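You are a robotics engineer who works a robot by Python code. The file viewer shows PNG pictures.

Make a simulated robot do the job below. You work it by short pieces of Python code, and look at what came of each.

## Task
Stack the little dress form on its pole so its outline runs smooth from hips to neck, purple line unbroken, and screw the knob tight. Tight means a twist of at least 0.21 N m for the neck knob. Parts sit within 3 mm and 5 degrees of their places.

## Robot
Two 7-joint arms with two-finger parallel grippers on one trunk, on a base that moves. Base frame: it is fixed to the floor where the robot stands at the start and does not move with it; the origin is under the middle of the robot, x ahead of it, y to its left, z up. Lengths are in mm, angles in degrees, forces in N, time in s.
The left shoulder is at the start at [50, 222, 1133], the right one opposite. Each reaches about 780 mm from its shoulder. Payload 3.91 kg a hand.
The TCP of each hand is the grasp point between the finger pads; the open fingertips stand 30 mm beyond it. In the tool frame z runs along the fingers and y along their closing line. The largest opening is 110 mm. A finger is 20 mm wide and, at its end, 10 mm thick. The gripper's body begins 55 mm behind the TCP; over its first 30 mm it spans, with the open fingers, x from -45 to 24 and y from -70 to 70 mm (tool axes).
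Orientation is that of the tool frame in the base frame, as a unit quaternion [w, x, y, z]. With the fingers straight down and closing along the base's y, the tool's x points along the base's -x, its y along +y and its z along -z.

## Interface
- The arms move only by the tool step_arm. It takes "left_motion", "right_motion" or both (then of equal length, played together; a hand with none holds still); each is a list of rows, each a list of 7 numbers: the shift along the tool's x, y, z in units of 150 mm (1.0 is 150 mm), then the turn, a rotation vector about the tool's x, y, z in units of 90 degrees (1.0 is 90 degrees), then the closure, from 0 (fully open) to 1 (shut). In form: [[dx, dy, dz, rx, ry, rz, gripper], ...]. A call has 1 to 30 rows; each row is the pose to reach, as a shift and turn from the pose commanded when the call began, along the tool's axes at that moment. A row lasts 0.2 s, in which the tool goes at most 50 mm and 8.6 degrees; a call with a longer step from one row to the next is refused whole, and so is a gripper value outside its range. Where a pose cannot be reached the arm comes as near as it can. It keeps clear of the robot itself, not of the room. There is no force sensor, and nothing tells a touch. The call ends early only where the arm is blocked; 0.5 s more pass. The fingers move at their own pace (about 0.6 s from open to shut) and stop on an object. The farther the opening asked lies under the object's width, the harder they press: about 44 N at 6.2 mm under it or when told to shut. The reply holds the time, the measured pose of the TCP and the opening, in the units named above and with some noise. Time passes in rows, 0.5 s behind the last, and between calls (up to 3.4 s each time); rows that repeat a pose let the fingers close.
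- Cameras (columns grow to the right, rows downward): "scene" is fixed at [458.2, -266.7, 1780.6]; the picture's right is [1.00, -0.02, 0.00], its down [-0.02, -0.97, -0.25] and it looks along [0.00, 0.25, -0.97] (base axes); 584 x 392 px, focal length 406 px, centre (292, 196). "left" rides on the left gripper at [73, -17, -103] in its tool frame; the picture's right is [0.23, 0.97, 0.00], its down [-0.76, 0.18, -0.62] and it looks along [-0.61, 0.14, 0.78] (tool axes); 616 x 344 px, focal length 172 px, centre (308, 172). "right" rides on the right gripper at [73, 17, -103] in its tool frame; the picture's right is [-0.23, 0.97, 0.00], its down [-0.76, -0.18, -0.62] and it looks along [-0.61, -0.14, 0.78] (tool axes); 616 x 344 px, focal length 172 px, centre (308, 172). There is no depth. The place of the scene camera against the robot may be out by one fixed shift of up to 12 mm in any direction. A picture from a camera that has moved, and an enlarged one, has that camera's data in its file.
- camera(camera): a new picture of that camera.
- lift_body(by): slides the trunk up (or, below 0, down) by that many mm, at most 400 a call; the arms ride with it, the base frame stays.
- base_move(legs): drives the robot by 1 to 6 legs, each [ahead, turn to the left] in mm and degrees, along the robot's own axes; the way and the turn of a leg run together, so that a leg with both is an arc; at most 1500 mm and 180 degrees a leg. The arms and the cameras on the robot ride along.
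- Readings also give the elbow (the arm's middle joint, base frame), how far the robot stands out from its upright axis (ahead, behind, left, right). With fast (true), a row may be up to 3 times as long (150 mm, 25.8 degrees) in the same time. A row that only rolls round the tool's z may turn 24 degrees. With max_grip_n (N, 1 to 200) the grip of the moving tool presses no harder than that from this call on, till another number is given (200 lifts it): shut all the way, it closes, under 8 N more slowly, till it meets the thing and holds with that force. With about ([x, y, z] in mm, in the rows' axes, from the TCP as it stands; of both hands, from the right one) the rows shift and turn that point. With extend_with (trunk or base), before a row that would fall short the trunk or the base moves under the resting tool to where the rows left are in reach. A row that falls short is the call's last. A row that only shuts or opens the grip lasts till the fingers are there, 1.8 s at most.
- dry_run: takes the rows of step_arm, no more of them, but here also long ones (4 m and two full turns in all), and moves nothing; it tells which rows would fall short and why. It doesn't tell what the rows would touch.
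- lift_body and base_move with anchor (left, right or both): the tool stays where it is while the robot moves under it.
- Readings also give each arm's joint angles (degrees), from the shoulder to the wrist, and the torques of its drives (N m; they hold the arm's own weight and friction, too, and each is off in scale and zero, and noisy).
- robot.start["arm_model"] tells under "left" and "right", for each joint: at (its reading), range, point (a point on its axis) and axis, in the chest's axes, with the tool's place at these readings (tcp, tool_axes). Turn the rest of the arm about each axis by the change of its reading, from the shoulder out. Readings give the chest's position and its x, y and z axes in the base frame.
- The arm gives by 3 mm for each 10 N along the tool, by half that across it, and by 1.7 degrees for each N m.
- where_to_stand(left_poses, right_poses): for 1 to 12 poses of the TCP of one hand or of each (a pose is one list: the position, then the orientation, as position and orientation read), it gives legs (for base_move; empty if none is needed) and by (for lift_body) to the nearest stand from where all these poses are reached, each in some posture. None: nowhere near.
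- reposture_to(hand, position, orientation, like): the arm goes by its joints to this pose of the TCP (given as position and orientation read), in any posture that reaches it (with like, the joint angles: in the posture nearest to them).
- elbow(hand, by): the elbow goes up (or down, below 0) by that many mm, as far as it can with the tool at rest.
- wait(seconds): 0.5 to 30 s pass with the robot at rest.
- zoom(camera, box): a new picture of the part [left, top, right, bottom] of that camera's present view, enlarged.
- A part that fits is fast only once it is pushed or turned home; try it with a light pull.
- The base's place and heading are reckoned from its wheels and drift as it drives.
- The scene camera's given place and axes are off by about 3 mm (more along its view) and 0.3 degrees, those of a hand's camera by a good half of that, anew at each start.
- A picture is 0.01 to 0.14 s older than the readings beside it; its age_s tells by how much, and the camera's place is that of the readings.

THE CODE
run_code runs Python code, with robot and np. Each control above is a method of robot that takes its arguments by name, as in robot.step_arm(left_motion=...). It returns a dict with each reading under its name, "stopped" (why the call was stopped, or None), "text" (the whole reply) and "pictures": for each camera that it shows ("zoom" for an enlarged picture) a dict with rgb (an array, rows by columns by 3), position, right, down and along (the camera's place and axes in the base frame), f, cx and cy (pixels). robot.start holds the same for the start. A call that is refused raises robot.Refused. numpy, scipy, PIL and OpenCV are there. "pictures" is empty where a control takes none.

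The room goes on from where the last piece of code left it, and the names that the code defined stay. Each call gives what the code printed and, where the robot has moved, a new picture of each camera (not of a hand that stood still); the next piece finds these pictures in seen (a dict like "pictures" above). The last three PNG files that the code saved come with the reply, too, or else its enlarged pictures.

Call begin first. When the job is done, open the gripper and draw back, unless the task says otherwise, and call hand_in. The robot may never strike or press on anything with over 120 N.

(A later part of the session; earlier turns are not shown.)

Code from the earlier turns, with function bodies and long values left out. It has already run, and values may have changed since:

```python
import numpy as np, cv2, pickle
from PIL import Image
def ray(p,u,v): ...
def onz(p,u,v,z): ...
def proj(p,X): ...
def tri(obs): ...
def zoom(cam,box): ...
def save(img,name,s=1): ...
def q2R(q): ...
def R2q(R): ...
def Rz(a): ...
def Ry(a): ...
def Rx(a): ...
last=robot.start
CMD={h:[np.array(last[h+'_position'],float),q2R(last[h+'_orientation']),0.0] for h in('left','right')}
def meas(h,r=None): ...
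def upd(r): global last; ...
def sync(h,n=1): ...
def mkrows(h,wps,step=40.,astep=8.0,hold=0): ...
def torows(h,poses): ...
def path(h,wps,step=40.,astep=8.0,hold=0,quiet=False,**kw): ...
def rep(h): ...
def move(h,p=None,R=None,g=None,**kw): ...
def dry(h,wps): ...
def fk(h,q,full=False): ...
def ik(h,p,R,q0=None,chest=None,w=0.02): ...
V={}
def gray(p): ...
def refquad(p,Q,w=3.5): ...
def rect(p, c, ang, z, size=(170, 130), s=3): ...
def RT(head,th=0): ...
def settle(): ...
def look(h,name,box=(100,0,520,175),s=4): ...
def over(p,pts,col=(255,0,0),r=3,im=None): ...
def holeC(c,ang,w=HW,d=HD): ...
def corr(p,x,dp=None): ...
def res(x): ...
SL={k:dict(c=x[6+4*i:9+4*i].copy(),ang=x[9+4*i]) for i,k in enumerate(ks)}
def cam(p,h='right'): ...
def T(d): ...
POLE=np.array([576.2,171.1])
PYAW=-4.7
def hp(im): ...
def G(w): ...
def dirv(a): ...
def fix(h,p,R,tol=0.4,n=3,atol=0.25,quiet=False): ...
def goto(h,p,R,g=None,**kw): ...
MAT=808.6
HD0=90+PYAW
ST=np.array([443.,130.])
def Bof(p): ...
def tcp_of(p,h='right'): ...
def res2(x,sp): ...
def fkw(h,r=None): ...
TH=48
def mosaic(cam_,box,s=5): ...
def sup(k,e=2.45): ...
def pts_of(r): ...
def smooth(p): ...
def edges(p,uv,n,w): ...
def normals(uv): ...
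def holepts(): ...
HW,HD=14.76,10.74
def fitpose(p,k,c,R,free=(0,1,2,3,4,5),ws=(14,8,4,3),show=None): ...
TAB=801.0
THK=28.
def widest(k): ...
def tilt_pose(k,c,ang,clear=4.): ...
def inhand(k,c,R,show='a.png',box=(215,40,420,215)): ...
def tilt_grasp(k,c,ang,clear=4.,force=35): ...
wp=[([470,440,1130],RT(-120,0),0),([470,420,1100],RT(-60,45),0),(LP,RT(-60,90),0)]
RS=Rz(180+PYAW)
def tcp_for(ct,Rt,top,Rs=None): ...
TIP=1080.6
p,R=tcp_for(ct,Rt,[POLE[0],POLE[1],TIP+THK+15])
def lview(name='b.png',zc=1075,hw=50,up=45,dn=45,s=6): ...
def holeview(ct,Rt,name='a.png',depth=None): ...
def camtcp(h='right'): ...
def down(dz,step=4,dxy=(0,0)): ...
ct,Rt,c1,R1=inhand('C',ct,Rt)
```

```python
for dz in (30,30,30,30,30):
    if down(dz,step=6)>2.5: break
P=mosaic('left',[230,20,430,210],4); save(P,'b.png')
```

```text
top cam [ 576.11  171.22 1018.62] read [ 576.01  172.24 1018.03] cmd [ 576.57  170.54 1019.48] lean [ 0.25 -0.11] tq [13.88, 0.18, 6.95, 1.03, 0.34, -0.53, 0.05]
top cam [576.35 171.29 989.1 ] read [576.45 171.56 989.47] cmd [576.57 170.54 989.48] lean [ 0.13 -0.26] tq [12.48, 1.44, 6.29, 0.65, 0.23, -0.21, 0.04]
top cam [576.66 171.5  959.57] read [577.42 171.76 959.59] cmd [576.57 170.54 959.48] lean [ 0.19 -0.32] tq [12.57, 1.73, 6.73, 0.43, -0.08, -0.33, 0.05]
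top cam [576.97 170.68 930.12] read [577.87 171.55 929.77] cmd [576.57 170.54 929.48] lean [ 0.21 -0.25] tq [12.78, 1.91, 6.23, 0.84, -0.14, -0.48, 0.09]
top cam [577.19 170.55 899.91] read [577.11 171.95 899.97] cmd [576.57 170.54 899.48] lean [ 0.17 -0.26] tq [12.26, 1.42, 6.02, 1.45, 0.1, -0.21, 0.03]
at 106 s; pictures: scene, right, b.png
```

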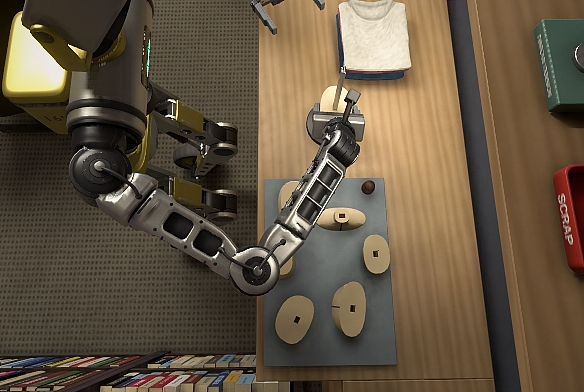

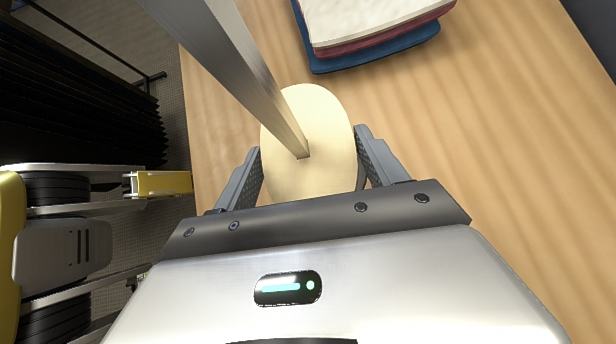

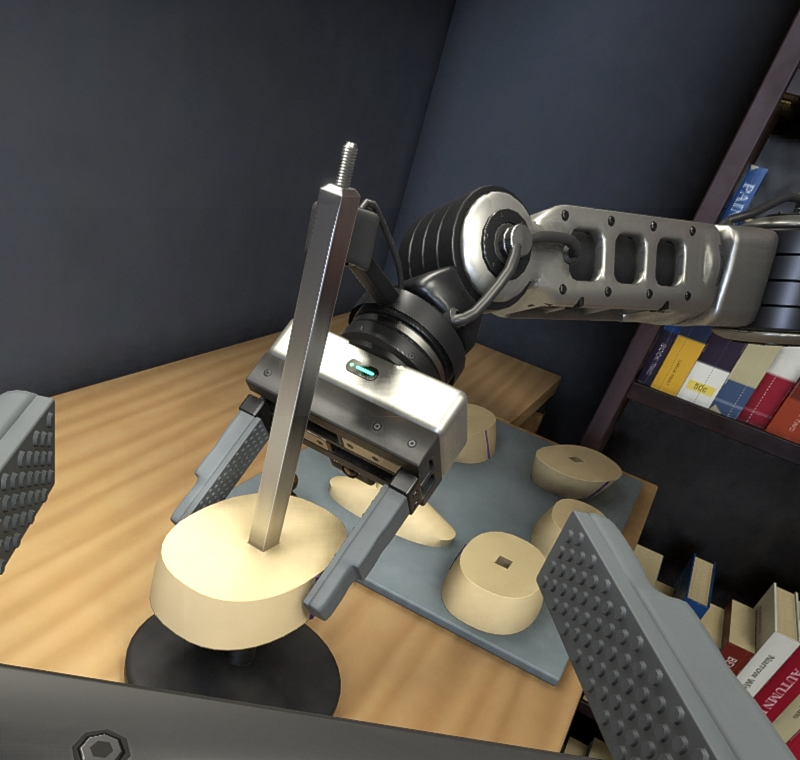

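```python
def seat(ztop,maxover=4.):
    # lower until the commanded top is 4 mm over ztop, then by 1.5 mm steps until the shoulder torque drops
    tc=CMD['right'][0]+CMD['right'][1]@ct
    if tc[2]>ztop+4: down(tc[2]-ztop-4,step=4)
    t0=np.array(last['right_joint torques'])
    while (CMD['right'][0]+CMD['right'][1]@ct)[2]>ztop-maxover+1:
        down(1.5); t=np.array(last['right_joint torques'])
        if t0[0]-t[0]>1.3: print('touch'); return True
    print('no touch seen'); return False
seat(889)
```

```text
top cam [577.38 171.27 893.48] read [576.23 171.66 892.79] cmd [576.57 170.54 893.  ] lean [ 0.14 -0.35] tq [11.92, 1.65, 5.65, 1.31, 0.08, -0.11, 0.03]
top cam [575.51 171.29 891.5 ] read [576.94 172.05 891.16] cmd [576.57 170.54 891.5 ] lean [ 0.24 -0.21] tq [12.14, 2.43, 5.72, 1.99, 0.06, -0.14, 0.11]
top cam [576.26 171.8  890.68] read [576.13 172.05 889.36] cmd [576.57 170.54 890.  ] lean [ 0.16 -0.22] tq [12.35, 1.76, 5.74, 1.63, 0.06, -0.18, 0.02]
top cam [576.14 171.03 888.48] read [577.69 172.16 886.98] cmd [576.57 170.54 888.5 ] lean [ 0.3 -0.3] tq [12.63, 1.96, 6.31, 1.23, 0.07, -0.2, 0.04]
top cam [577.32 170.8  887.53] read [578.33 172.15 886.24] cmd [576.57 170.54 887.  ] lean [ 0.22 -0.13] tq [12.9, 0.75, 6.52, 2.05, 0.28, -0.42, 0.04]
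top cam [577.81 169.58 885.74] read [577.51 171.25 885.54] cmd [576.57 170.54 885.5 ] lean [ 0.26 -0.13] tq [12.72, 0.45, 6.36, 2.14, 0.3, -0.55, 0.0]
no touch seen
at 109 s; pictures: scene, right
```

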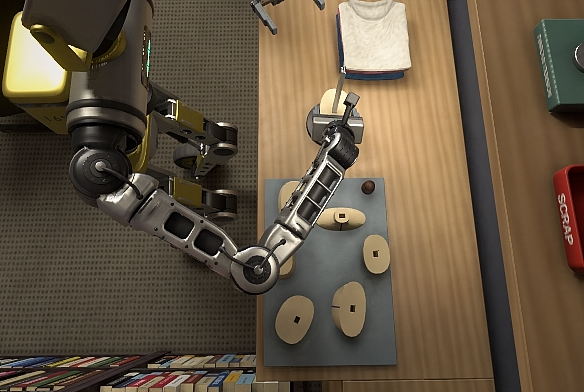

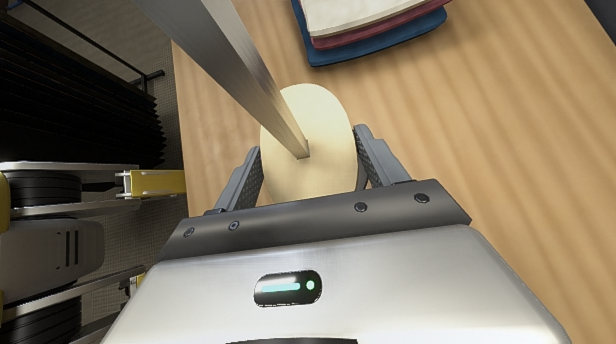

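```python
ct2,Rt2,c1,R1=inhand('C',ct,Rt)
print('collar corner',tri([(cam(V['sC']),1137,189),(cam(V['p1']),386,458),(cam(V['p2']),830-595,402),(cam(V['p3']),500,859-505),(cam(V['p4']),961-595,841-505)]))
seat(884)
```

```text
C top centre [577.48 169.43 886.28] ang 175.60 axis lean x,y deg [-1.4   0.52] inl 68/114 med 0.24
  in hand [ 7.23 -2.96 13.  ] moved [-0.33 -0.15  0.54] turned [-0.65 -1.66  0.26]
collar corner (array([570.44, 166.34, 855.18]), [array([-1.5, -4.8]), array([0.5, 1.7]), array([-1.7,  1.8]), array([ 1.8, -1.5]), array([ 0.1, -0.1])])
top cam [577.02 171.21 884.65] read [577.23 171.67 884.81] cmd [576.57 170.54 884.  ] lean [ 0.22 -0.41] tq [11.96, 1.84, 6.05, 1.96, 0.11, -0.33, 0.02]
top cam [576.67 170.14 882.74] read [577.22 171.66 883.08] cmd [576.57 170.54 882.5 ] lean [ 0.19 -0.29] tq [11.33, 1.51, 5.46, 2.39, 0.03, -0.26, 0.09]
touch
at 110 s; pictures: scene, a.png
```

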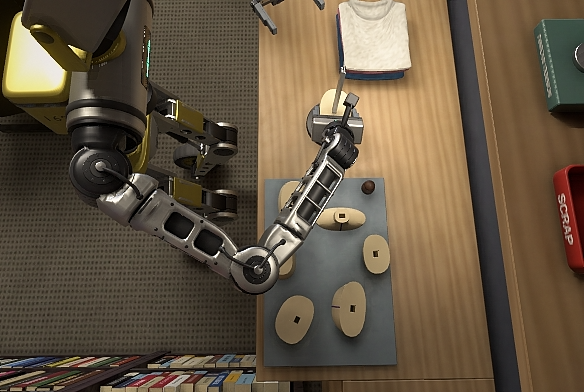

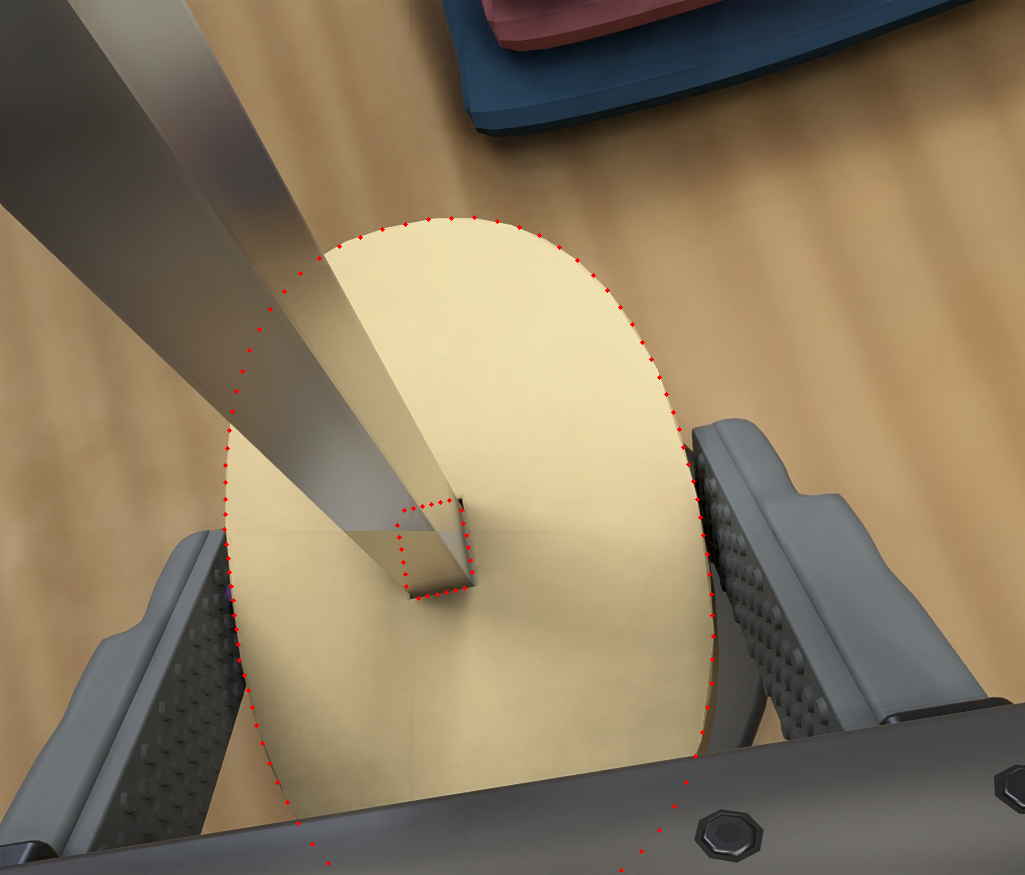

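```python
def release(w):
    move('right',g=G(w),hold=3,quiet=True)
    p=CMD['right'][0]; 
    path('right',[(p-dirv(HD0)*30+[0,0,15],None,None),(p-dirv(HD0)*100+[0,0,50],None,None)],step=20,hold=1)
release(100)
P=mosaic('left',[230,20,430,210],4); save(P,'b.png')
P=mosaic('right',[200,0,440,215],4); V['onC']=P
fitpose(cam(P),'C',[POLE[0],POLE[1],883],RS,free=(0,1,2,5),show='a.png')
```

```text
right pos [569.1  57.3 936.6] err [-0.65  1.27  0.23] rot err [0.24 0.06 0.  ] w 100.0 q [69.3, 51.2, -75.7, 99.3, -68.6, 53.9, -49.2] t 113.2
C top centre [576.4  171.2  884.54] ang 175.19 axis lean x,y deg [0. 0.] inl 99/114 med 0.20
at 113 s; pictures: scene, right, b.png, a.png
```

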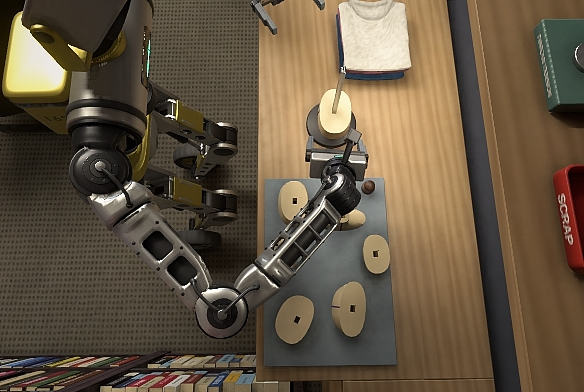

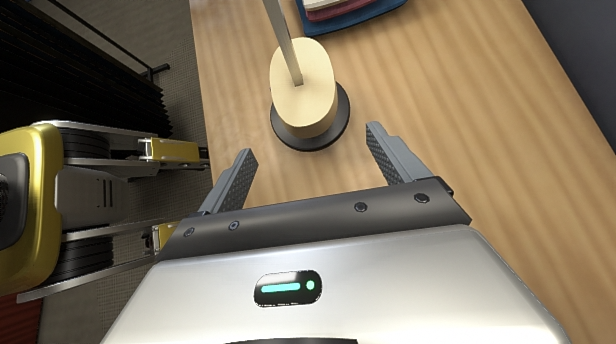

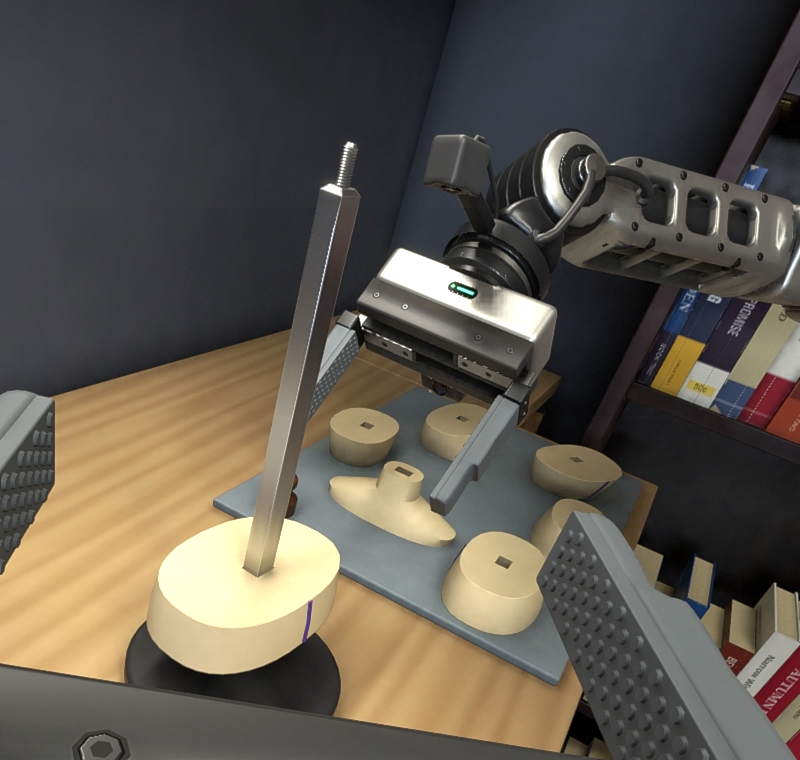

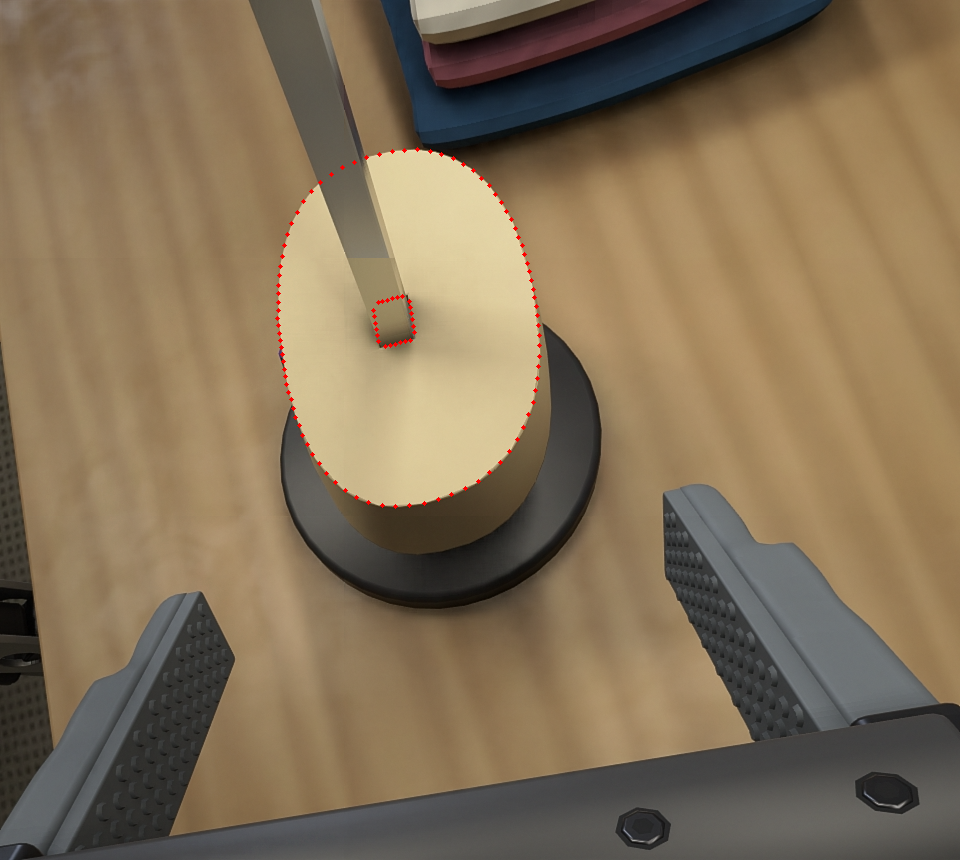

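```python
COL=855.3
def heads(a,b,maxd=80):
    n=max(1,int(np.ceil(abs(b-a)/maxd))); return [a+(b-a)*i/n for i in range(1,n+1)]
def over_slice(k,hd):
    s=SL[k]; f,b=widest(k); gp=s['c']+dirv(s['ang'])*(f-b)/2
    path('right',[([gp[0]*.5+250,min(gp[1]*.5,-30),955],RT(HD0),None)]+[([gp[0],gp[1],940],RT(a),G(f+b+14)) for a in heads(HD0,hd)],quiet=True)
    move('right',[gp[0],gp[1],890],step=20,hold=1)
    P=mosaic('right',[215,40,420,215],5)
    c,R=fitpose(cam(P),k,s['c'],Rz(s['ang']),free=(0,1,2,5),show='a.png')
    SL[k]=dict(c=c,ang=hd+90+(np.degrees(np.arctan2(R[1,0],R[0,0]))-hd-90+180)%360-180)
def fetch(k,tipz=5.):
    s=SL[k]; f,b=widest(k); gp=s['c']+dirv(s['ang'])*(f-b)/2; hd=s['ang']-90; z=MAT+30+tipz
    move('right',[gp[0],gp[1],z+10],RT(hd),step=10,quiet=True); move('right',[gp[0],gp[1],z],step=5,hold=1)
    move('right',g=1.0,hold=6,max_grip_n=30)
    move('right',[gp[0],gp[1],z+25],step=8,hold=1,quiet=True)
    R=RT(hd); ct,Rt,c1,R1=inhand(k,R.T@(np.r_[s['c'][:2],MAT+THK]-[gp[0],gp[1],z]),R.T@Rz(s['ang']))
    return hd,z,ct,Rt
def stage(k,hd,z):
    p=CMD['right'][0].copy(); p[2]=925; f,b=widest(k)
    mid=np.array([465,-20,925.])
    hs=heads(hd,HD0)
    path('right',[(p,None,None)]+[(p+(mid-p)*(i+1)/len(hs),RT(a),None) for i,a in enumerate(hs)]+[([ST[0],ST[1],915],RT(HD0),None),([ST[0],ST[1],z+8],RT(HD0),None)],step=30,quiet=True)
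    move('right',[ST[0],ST[1],z-MAT+TAB+4],step=5,hold=1,quiet=True); t0=last['right_joint torques']
    move('right',[ST[0],ST[1],z-MAT+TAB],step=2,hold=1); print(t0,last['right_joint torques'])
    move('right',g=G(f+b+16),hold=3,quiet=True)
    move('right',[ST[0],ST[1],890],step=15,quiet=True)
    move('right',[ST[0],ST[1]-40,885],RT(HD0,TH),hold=1)
    P=mosaic('right',[215,40,420,215],5)
    c,R=fitpose(cam(P),k,np.r_[ST,TAB+THK]-dirv(HD0+90)*(f-b)/2,RS,free=(0,1,2,5),show='b.png')
    return c,np.degrees(np.arctan2(R[1,0],R[0,0]))%360
print(dry('right',[([490,-30,955],RT(HD0),None),([477,-40,940],RT(0),None),([477,-40,940],RT(-90.4),None),([477,-40,843],RT(-90.4),None)]))
over_slice('A',-90.4); print(SL['A'])
hd,z,ct,Rt=fetch('A')
```

```text
every row is in reach
right pos [473.7 -37.5 889.9] err [-1.28  2.93 -0.1 ] rot err [-0.24 -0.08 -0.09] w 89.2 q [83.9, 54.5, -94.3, 120.3, -97.8, 83.9, 157.7] t 121.1
A top centre [477.55 -38.73 835.84] ang -0.30 axis lean x,y deg [0. 0.] inl 108/114 med 0.20
{'c': array([477.55, -38.73, 835.84]), 'ang': np.float64(-0.29670168944059583)}
right pos [474.6 -36.5 843.9] err [-0.45  2.22  0.3 ] rot err [-0.16 -0.16 -0.19] w 89.2 q [78.3, 53.1, -97.0, 117.7, -104.1, 79.0, 157.7] t 123.0
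right pos [474.6 -36.8 843.5] err [-0.45  1.92 -0.1 ] rot err [-0.16 -0.16 -0.19] w 72.8 q [78.3, 53.2, -97.0, 117.7, -104.2, 79.0, 157.7] t 125.2
A top centre [478.63 -40.35 862.34] ang -0.25 axis lean x,y deg [0.13 0.34] inl 90/114 med 0.26
  in hand [ 3.62 -2.46  7.44] moved [-0.08 -3.62 -0.44] turned [-0.27  0.34  0.3 ]
at 126 s; pictures: scene, right, a.png
```

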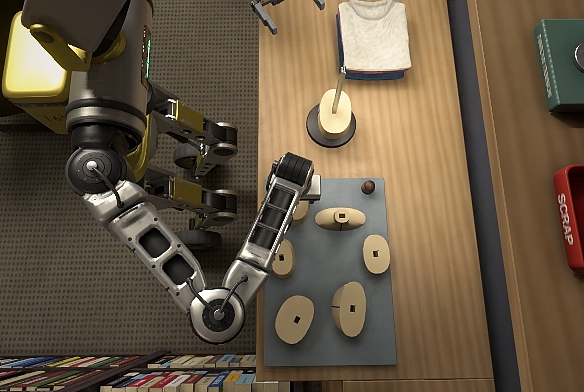

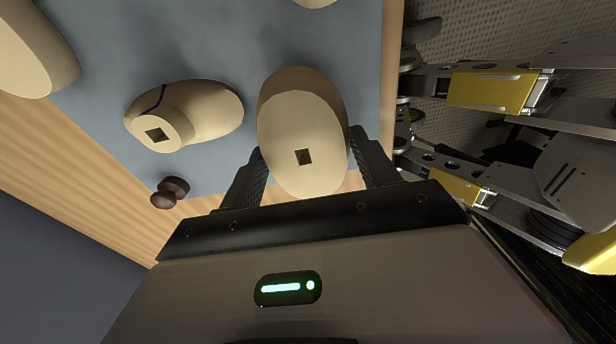

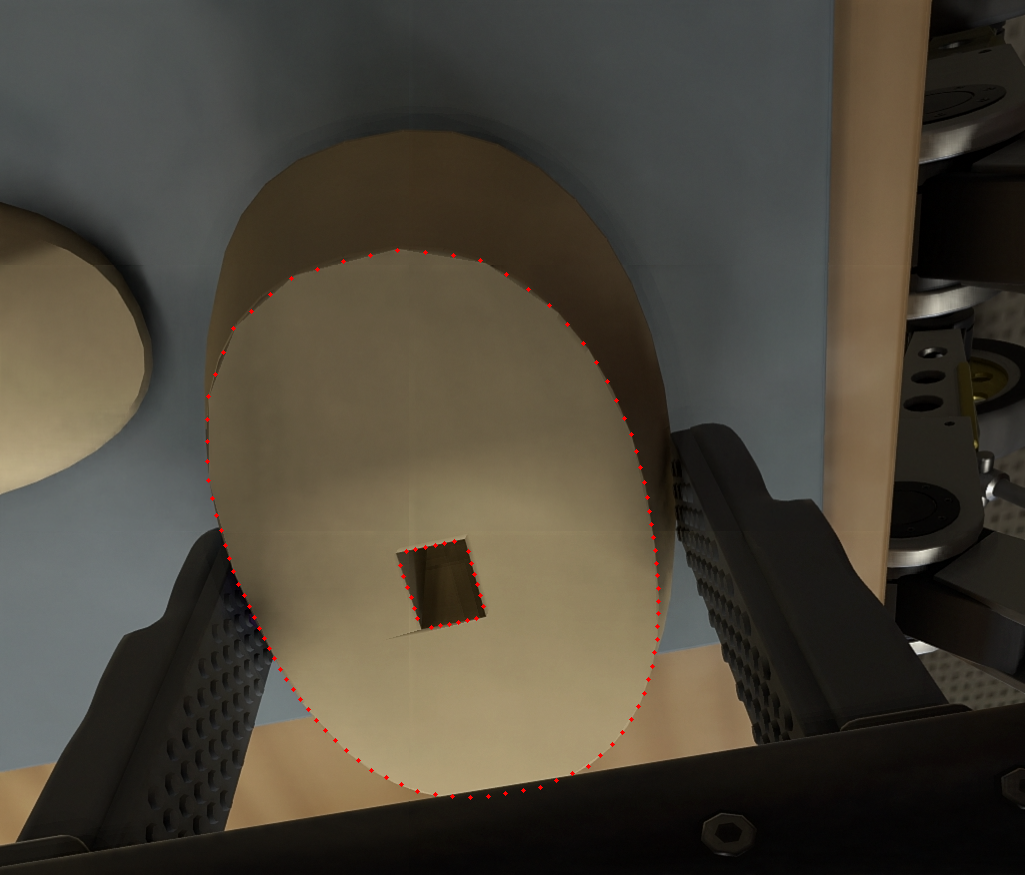

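```python
c,ang=stage('A',hd,z)
ct,Rt,c1,R1=tilt_grasp('A',c,ang)
```

```text
right pos [442.1 130.5 835.2] err [-0.9  0.5 -0.8] rot err [ 0.08  0.08 -0.08] w 73.0 q [79.7, 21.7, -100.3, 110.7, -104.1, 80.3, 6.7] t 135.7
[11.51, -0.36, 5.59, 1.77, -0.13, 0.01, 0.11] [11.19, -0.57, 5.8, 1.72, -0.09, -0.03, 0.07]
right pos [444.2  90.2 884.4] err [ 1.2  0.2 -0.6] rot err [ 0.02  0.03 -0.34] w 90.8 q [64.2, 59.3, -87.2, 125.8, -91.7, 37.1, -27.7] t 139.9
A top centre [440.43 134.97 829.32] ang 175.44 axis lean x,y deg [0. 0.] inl 107/114 med 0.20
right pos [441.9 121.2 831.4] err [ 0.17  1.38 -1.1 ] rot err [ 0.01 -0.02  0.02] w 89.4 q [60.4, 51.1, -92.4, 119.6, -101.2, 31.7, -24.0] t 142.6
A top centre [440.37 135.08 828.7 ] ang 175.34 axis lean x,y deg [ 0.06 -0.37] inl 94/114 med 0.16
  in hand [ 6.55 -1.44 12.75] moved [ 0.97 -1.22 -0.16] turned [ 0.22 -0.01 -0.25]
right pos [441.2 119.7 832. ] err [-0.53 -0.12 -0.5 ] rot err [ 0.02  0.11 -0.27] w 73.0 q [60.2, 51.3, -92.4, 119.9, -101.8, 31.6, -23.2] t 144.6
A top centre [439.73 135.48 828.71] ang 175.55 axis lean x,y deg [ 0.23 -0.36] inl 96/114 med 0.15
  in hand [ 7.25 -2.35 13.39] moved [-0.83  1.02  0.1 ] turned [0.01 0.07 0.65]
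right pos [442.6 119.9 861.2] err [ 0.87  0.08 -1.3 ] rot err [ 0.02  0.11 -0.27] w 73.0 q [63.2, 52.6, -90.1, 123.2, -99.9, 34.9, -20.8] t 145.9
A top centre [440.18 134.84 858.65] ang 175.63 axis lean x,y deg [ 0.26 -0.21] inl 90/114 med 0.18
  in hand [ 7.26 -2.35 13.36] moved [ 0.01 -0.02  0.03] turned [-0.   -0.04  0.06]
at 146 s; pictures: scene, right, b.png, a.png
```

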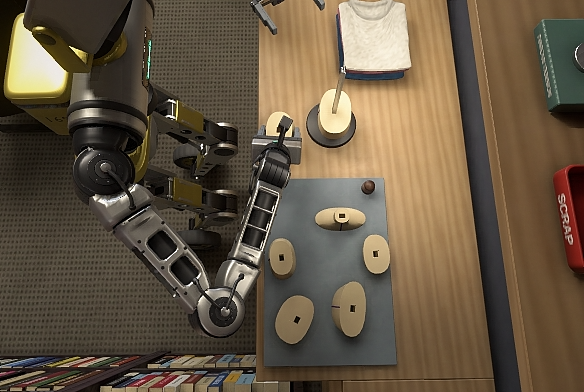

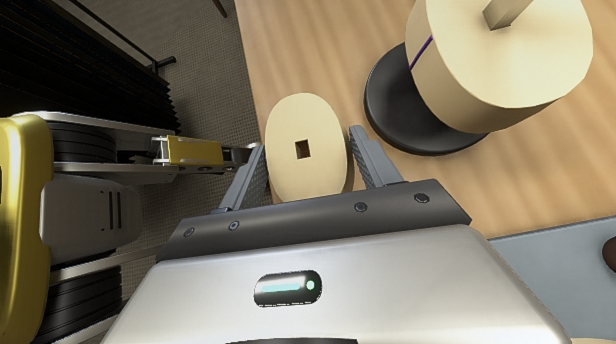

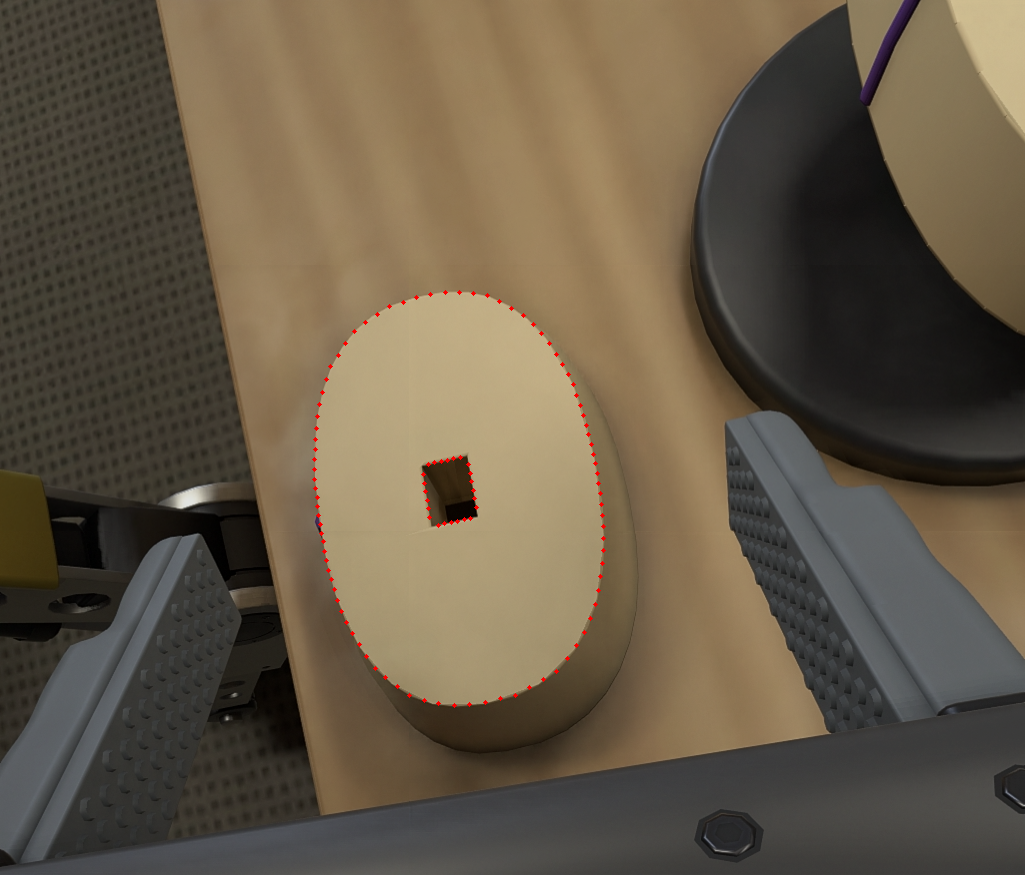

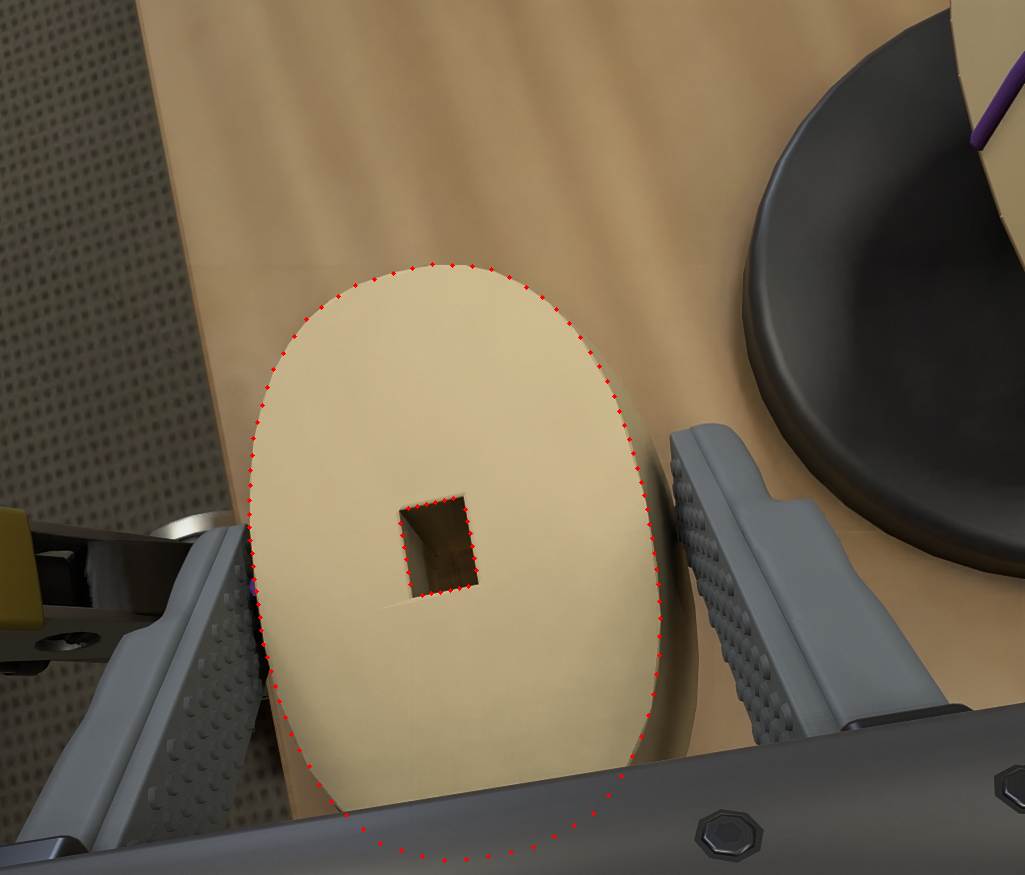

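```python
AIM=np.array([576.4,170.6])
def approach(k):
    global ct,Rt
    p,R=tcp_for(ct,Rt,[AIM[0],AIM[1],TIP+THK+10])
    p0=CMD['right'][0]
    path('right',[([p0[0],p0[1],p[2]+15],R,None),(p+[0,0,15],R,None)],step=35,quiet=True)
    move('right',p,R,step=5,hold=2)
    ct,Rt,c1,R1=inhand(k,ct,Rt,show=None)
    assert np.linalg.norm(c1[:2]-POLE)<2.3 and np.abs(np.degrees(R1[:2,2])).max()<1.2
    down(19); holeview(ct,Rt); lview()
approach('A')
```

```text
right pos [ 579.9  155.8 1122.6] err [2.49 0.12 0.4 ] rot err [-0.01  0.15 -0.29] w 73.0 q [92.2, 33.3, -71.1, 92.0, -67.8, 66.1, -24.9] t 150.0
A top centre [ 577.65  170.14 1118.19] ang 174.98 axis lean x,y deg [ 0.11 -0.09] inl 94/114 med 0.15
  in hand [ 7.25 -2.32 13.35] moved [ 0.02 -0.01 -0.01] turned [ 0.04 -0.08 -0.01]
top cam [ 577.26  171.45 1100.  ] read [ 576.88  172.12 1100.42] cmd [ 576.42  170.59 1099.59] lean [-0.01 -0.15] tq [12.96, 0.65, 6.32, 0.54, 0.26, -0.64, 0.05]
slice top [ 577.26  171.45 1100.  ] stud depth 19.404149340218282
at 151 s; pictures: scene, right, a.png, b.png
```

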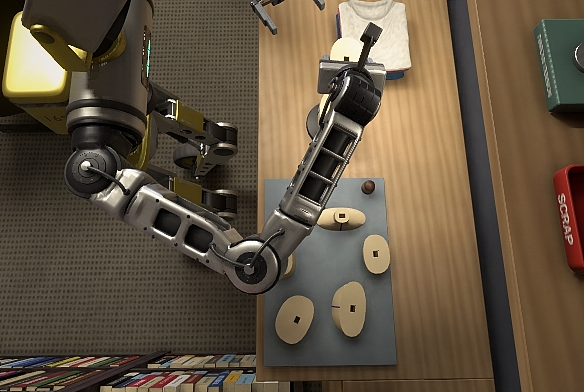

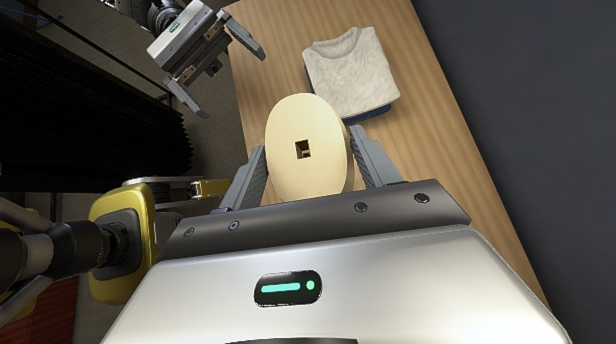

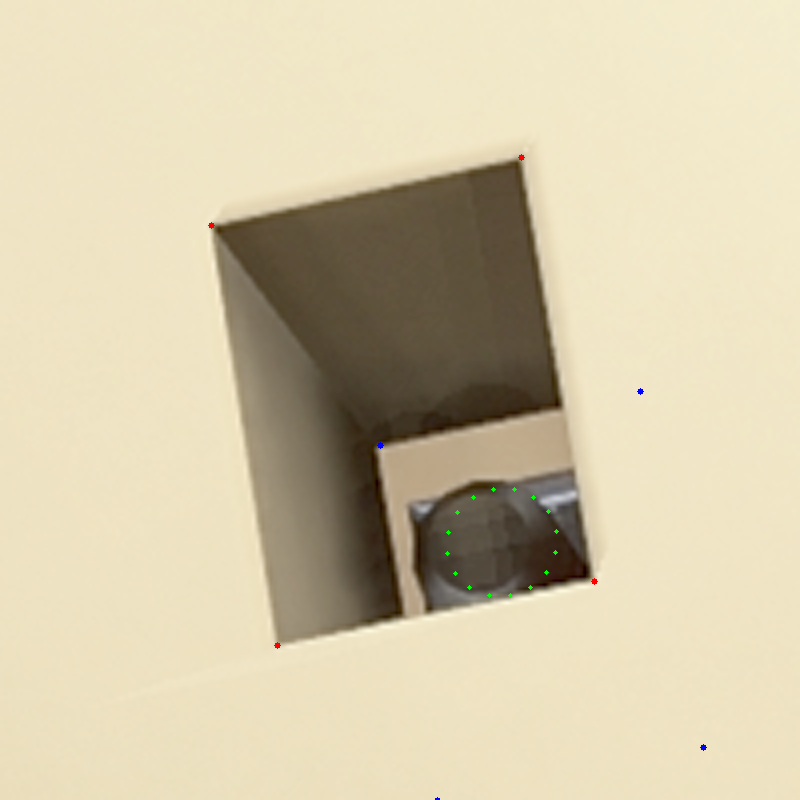

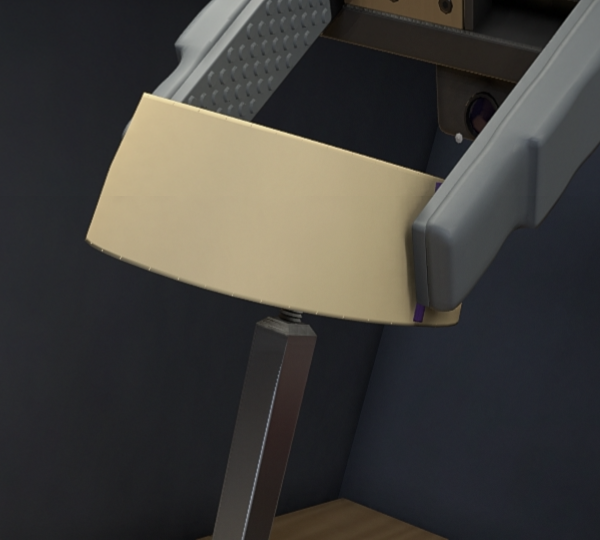

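```python
def slide(ztop,dxy=(0,0)):
    down(2,dxy=dxy)
    for dz in (7,8,15):
        if down(dz)>2.5: raise RuntimeError('lag')
    while True:
        rem=(CMD['right'][0]+CMD['right'][1]@ct)[2]-ztop-8
        if rem<1: break
        if down(min(rem,30),step=6)>2.5: raise RuntimeError('lag')
    return seat(ztop,3.)
def check(k,ztop):
    P=mosaic('left',[230,20,430,210],4); save(P,'b.png')
    P=mosaic('right',[200,0,440,215],4); V['on'+k]=P
    fitpose(cam(P),k,[POLE[0],POLE[1],ztop],RS,free=(0,1,2,5),show='a.png')
slide(COL+2*THK,(-0.6,0.1))
release(96); check('A',COL+2*THK)
```

```text
top cam [ 577.81  169.18 1098.2 ] read [ 577.78  170.92 1098.11] cmd [ 575.82  170.69 1097.59] lean [ 0.22 -0.06] tq [12.92, -0.09, 6.86, -0.03, 0.3, -0.62, 0.01]
top cam [ 576.47  171.47 1090.12] read [ 575.68  171.32 1088.93] cmd [ 575.82  170.69 1090.59] lean [ 0.04 -0.15] tq [12.86, 0.67, 6.47, 0.41, 0.25, -0.69, 0.03]
top cam [ 574.98  172.24 1082.64] read [ 577.96  170.92 1082.73] cmd [ 575.82  170.69 1082.59] lean [ 0.11 -0.15] tq [12.86, 0.37, 6.59, 0.68, 0.17, -0.64, 0.07]
top cam [ 577.07  170.64 1067.75] read [ 577.27  171.72 1066.1 ] cmd [ 575.82  170.69 1067.59] lean [ 0.03 -0.06] tq [13.59, -0.2, 6.66, 0.51, 0.14, -0.47, 0.1]
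top cam [ 574.76  171.41 1036.92] read [ 575.68  172.32 1037.12] cmd [ 575.82  170.69 1037.59] lean [ 0.09 -0.13] tq [13.03, 0.76, 6.48, 1.21, 0.25, -0.58, 0.04]
top cam [ 575.76  170.76 1007.19] read [ 576.66  172.12 1006.71] cmd [ 575.82  170.69 1007.59] lean [ 0.16 -0.07] tq [13.24, 1.31, 6.81, 1.7, 0.23, -0.66, 0.09]
top cam [576.9  171.1  978.08] read [576.57 171.93 977.84] cmd [575.82 170.69 977.59] lean [ 0.07 -0.22] tq [13.22, 1.59, 6.52, 1.39, 0.21, -0.23, 0.1]
top cam [577.52 171.1  947.28] read [576.86 172.12 946.81] cmd [575.82 170.69 947.59] lean [ 0.09 -0.08] tq [12.7, 0.4, 6.53, 1.45, 0.2, -0.58, 0.03]
top cam [576.19 171.54 918.66] read [576.58 171.72 918.  ] cmd [575.82 170.69 919.3 ] lean [ 0.08 -0.05] tq [12.09, 0.6, 6.68, 2.06, 0.29, -0.53, 0.03]
top cam [576.09 171.46 914.28] read [577.07 171.03 914.37] cmd [575.82 170.69 915.3 ] lean [ 0.11 -0.33] tq [12.75, 1.42, 6.05, 1.85, 0.2, -0.24, 0.07]
top cam [575.79 171.69 912.47] read [577.67 172.72 912.91] cmd [575.82 170.69 913.8 ] lean [ 0.07 -0.08] tq [12.52, 0.64, 6.42, 1.75, 0.24, -0.48, 0.05]
top cam [575.32 172.04 912.3 ] read [576.57 172.02 910.91] cmd [575.82 170.69 912.3 ] lean [ 0.1 -0.1] tq [12.68, 0.09, 6.44, 1.96, 0.3, -0.65, 0.02]
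top cam [576.44 170.7  912.46] read [576.7  172.13 910.64] cmd [575.82 170.69 910.8 ] lean [ 0.03 -0.21] tq [12.07, 1.04, 6.0, 2.32, 0.18, -0.36, 0.02]
top cam [576.47 170.64 912.39] read [576.6  172.03 910.56] cmd [575.82 170.69 909.3 ] lean [-0.03 -0.27] tq [10.85, 0.43, 5.17, 1.3, 0.11, -0.03, 0.03]
touch
right pos [567.9  55.5 963.5] err [-0.71 -0.61  0.6 ] rot err [-0.35 -0.02 -0.29] w 96.0 q [72.7, 52.0, -74.8, 101.1, -68.6, 56.3, -45.2] t 167.1
A top centre [576.94 171.19 911.53] ang 175.13 axis lean x,y deg [0. 0.] inl 99/114 med 0.19
at 167 s; pictures: scene, right, b.png, a.png
```

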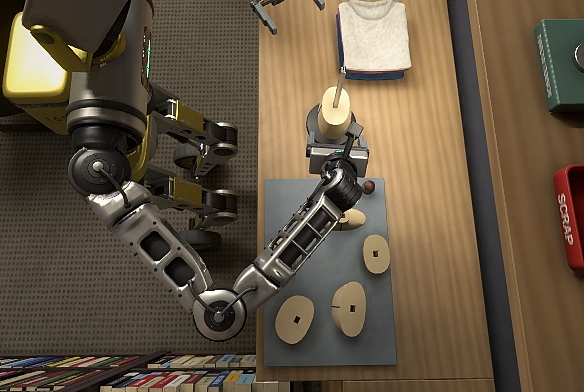

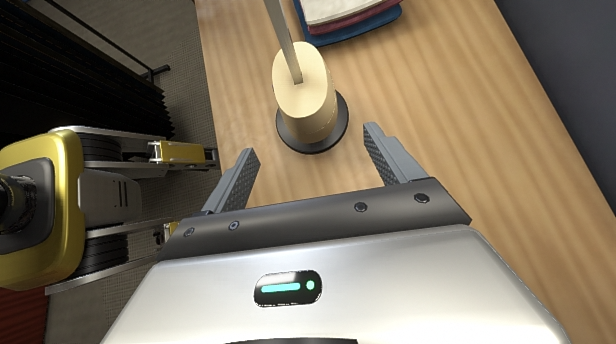

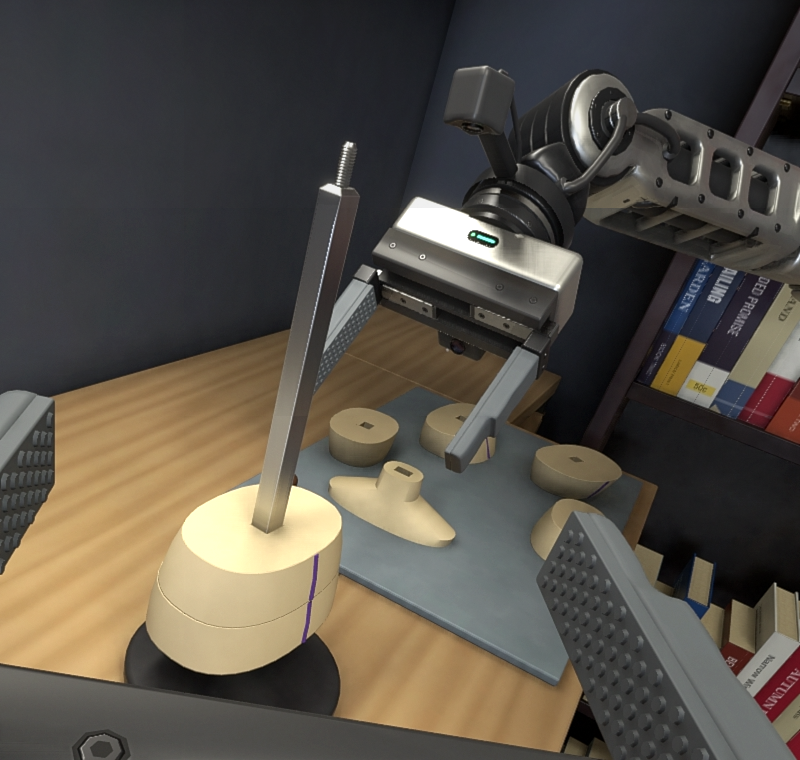

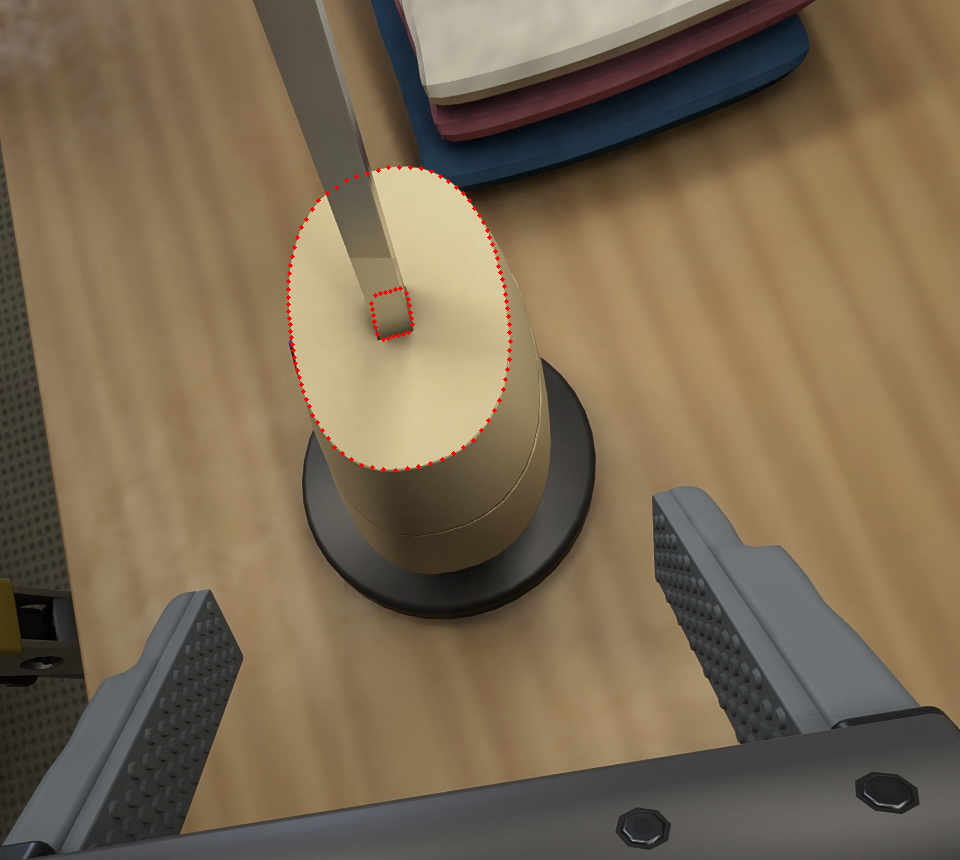

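```python
over_slice('B',95.3); print(SL['B'])
hd,z,ct,Rt=fetch('B')
c,ang=stage('B',hd,z)
ct,Rt,c1,R1=tilt_grasp('B',c,ang); save(Image.open('a.png').__array__(),'c.png')
approach('B')
```

```text
right pos [ 444.7 -173.6  888.1] err [ 0.02  0.87 -1.9 ] rot err [ 0.16  0.01 -0.36] w 77.6 q [76.9, 81.0, -87.3, 122.9, -97.3, 82.5, -51.8] t 170.7
B top centre [ 443.28 -173.89  836.24] ang -174.88 axis lean x,y deg [0. 0.] inl 98/114 med 0.28
{'c': array([ 443.28, -173.89,  836.24]), 'ang': np.float64(185.12416832810783)}
right pos [ 443.4 -171.8  842.9] err [-0.72  2.01 -0.7 ] rot err [ 0.16  0.01 -0.02] w 77.6 q [71.2, 78.9, -90.4, 120.5, -102.9, 75.6, -51.1] t 172.8
right pos [ 443.5 -172.1  842.8] err [-0.62  1.71 -0.8 ] rot err [ 0.16  0.01 -0.02] w 60.7 q [71.2, 79.0, -90.4, 120.5, -102.9, 75.6, -51.1] t 175.0
B top centre [ 443.52 -175.7   862.22] ang -174.23 axis lean x,y deg [0.43 0.15] inl 90/114 med 0.34
  in hand [-1.1  -0.61  7.41] moved [ 0.34 -1.08 -0.41] turned [-0.2   0.51  0.66]
right pos [443.2 131.8 835.5] err [ 0.2  1.8 -0.5] rot err [ 0.07 -0.25 -0.24] w 60.7 q [76.8, 22.1, -97.2, 110.8, -106.1, 83.1, 6.1] t 182.0
[11.09, -0.62, 5.72, 2.16, -0.09, 0.09, 0.14] [10.94, -0.56, 5.55, 1.89, -0.06, -0.03, 0.04]
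right pos [443.1  91.4 886. ] err [0.1 1.4 1. ] rot err [-0.02  0.22 -0.18] w 79.8 q [59.4, 58.7, -81.6, 125.4, -92.1, 39.9, -28.6] t 186.2
B top centre [443.05 129.33 828.51] ang 175.22 axis lean x,y deg [0. 0.] inl 110/114 med 0.18
right pos [443.3 114.7 833.4] err [0.66 0.39 0.9 ] rot err [ 0.02  0.16 -0.55] w 77.8 q [55.0, 52.1, -86.6, 119.5, -101.4, 34.3, -25.9] t 188.9
B top centre [442.21 130.55 827.92] ang 174.95 axis lean x,y deg [ 0.22 -0.6 ] inl 107/114 med 0.24
  in hand [ 6.78 -1.53 14.39] moved [-0.66  0.29 -1.08] turned [0.54 0.09 0.09]
right pos [443.2 114.8 833.3] err [0.56 0.49 0.8 ] rot err [ 0.02  0.16 -0.55] w 61.0 q [55.0, 52.1, -86.6, 119.5, -101.4, 34.3, -25.9] t 190.9
B top centre [442.88 130.57 828.22] ang 174.92 axis lean x,y deg [-0.34 -0.58] inl 107/114 med 0.22
  in hand [ 7.03 -0.77 14.1 ] moved [ 0.76 -0.12  0.37] turned [-0.04 -0.6  -0.02]
right pos [442.6 116.3 862.4] err [-0.04  1.99 -0.1 ] rot err [ 0.02  0.16 -0.55] w 61.0 q [57.7, 53.3, -84.4, 123.0, -100.3, 37.4, -22.7] t 192.2
B top centre [442.54 130.73 858.95] ang 174.98 axis lean x,y deg [-0.39 -0.57] inl 106/114 med 0.25
  in hand [ 7.03 -0.76 14.07] moved [ 0.   -0.01  0.02] turned [ 0.   -0.11  0.04]
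Traceback (most recent call last):
  File "code45", line 5, in <module>
    ct,Rt,c1,R1=tilt_grasp('B',c,ang); save(Image.open('a.png').__array__(),'c.png')
                                            ^^^^^^^^^^^^^^^^^^^^^^^^^^^^^
AttributeError: 'PngImageFile' object has no attribute '__array__'
at 192 s; pictures: scene, right, b.png, a.png
```

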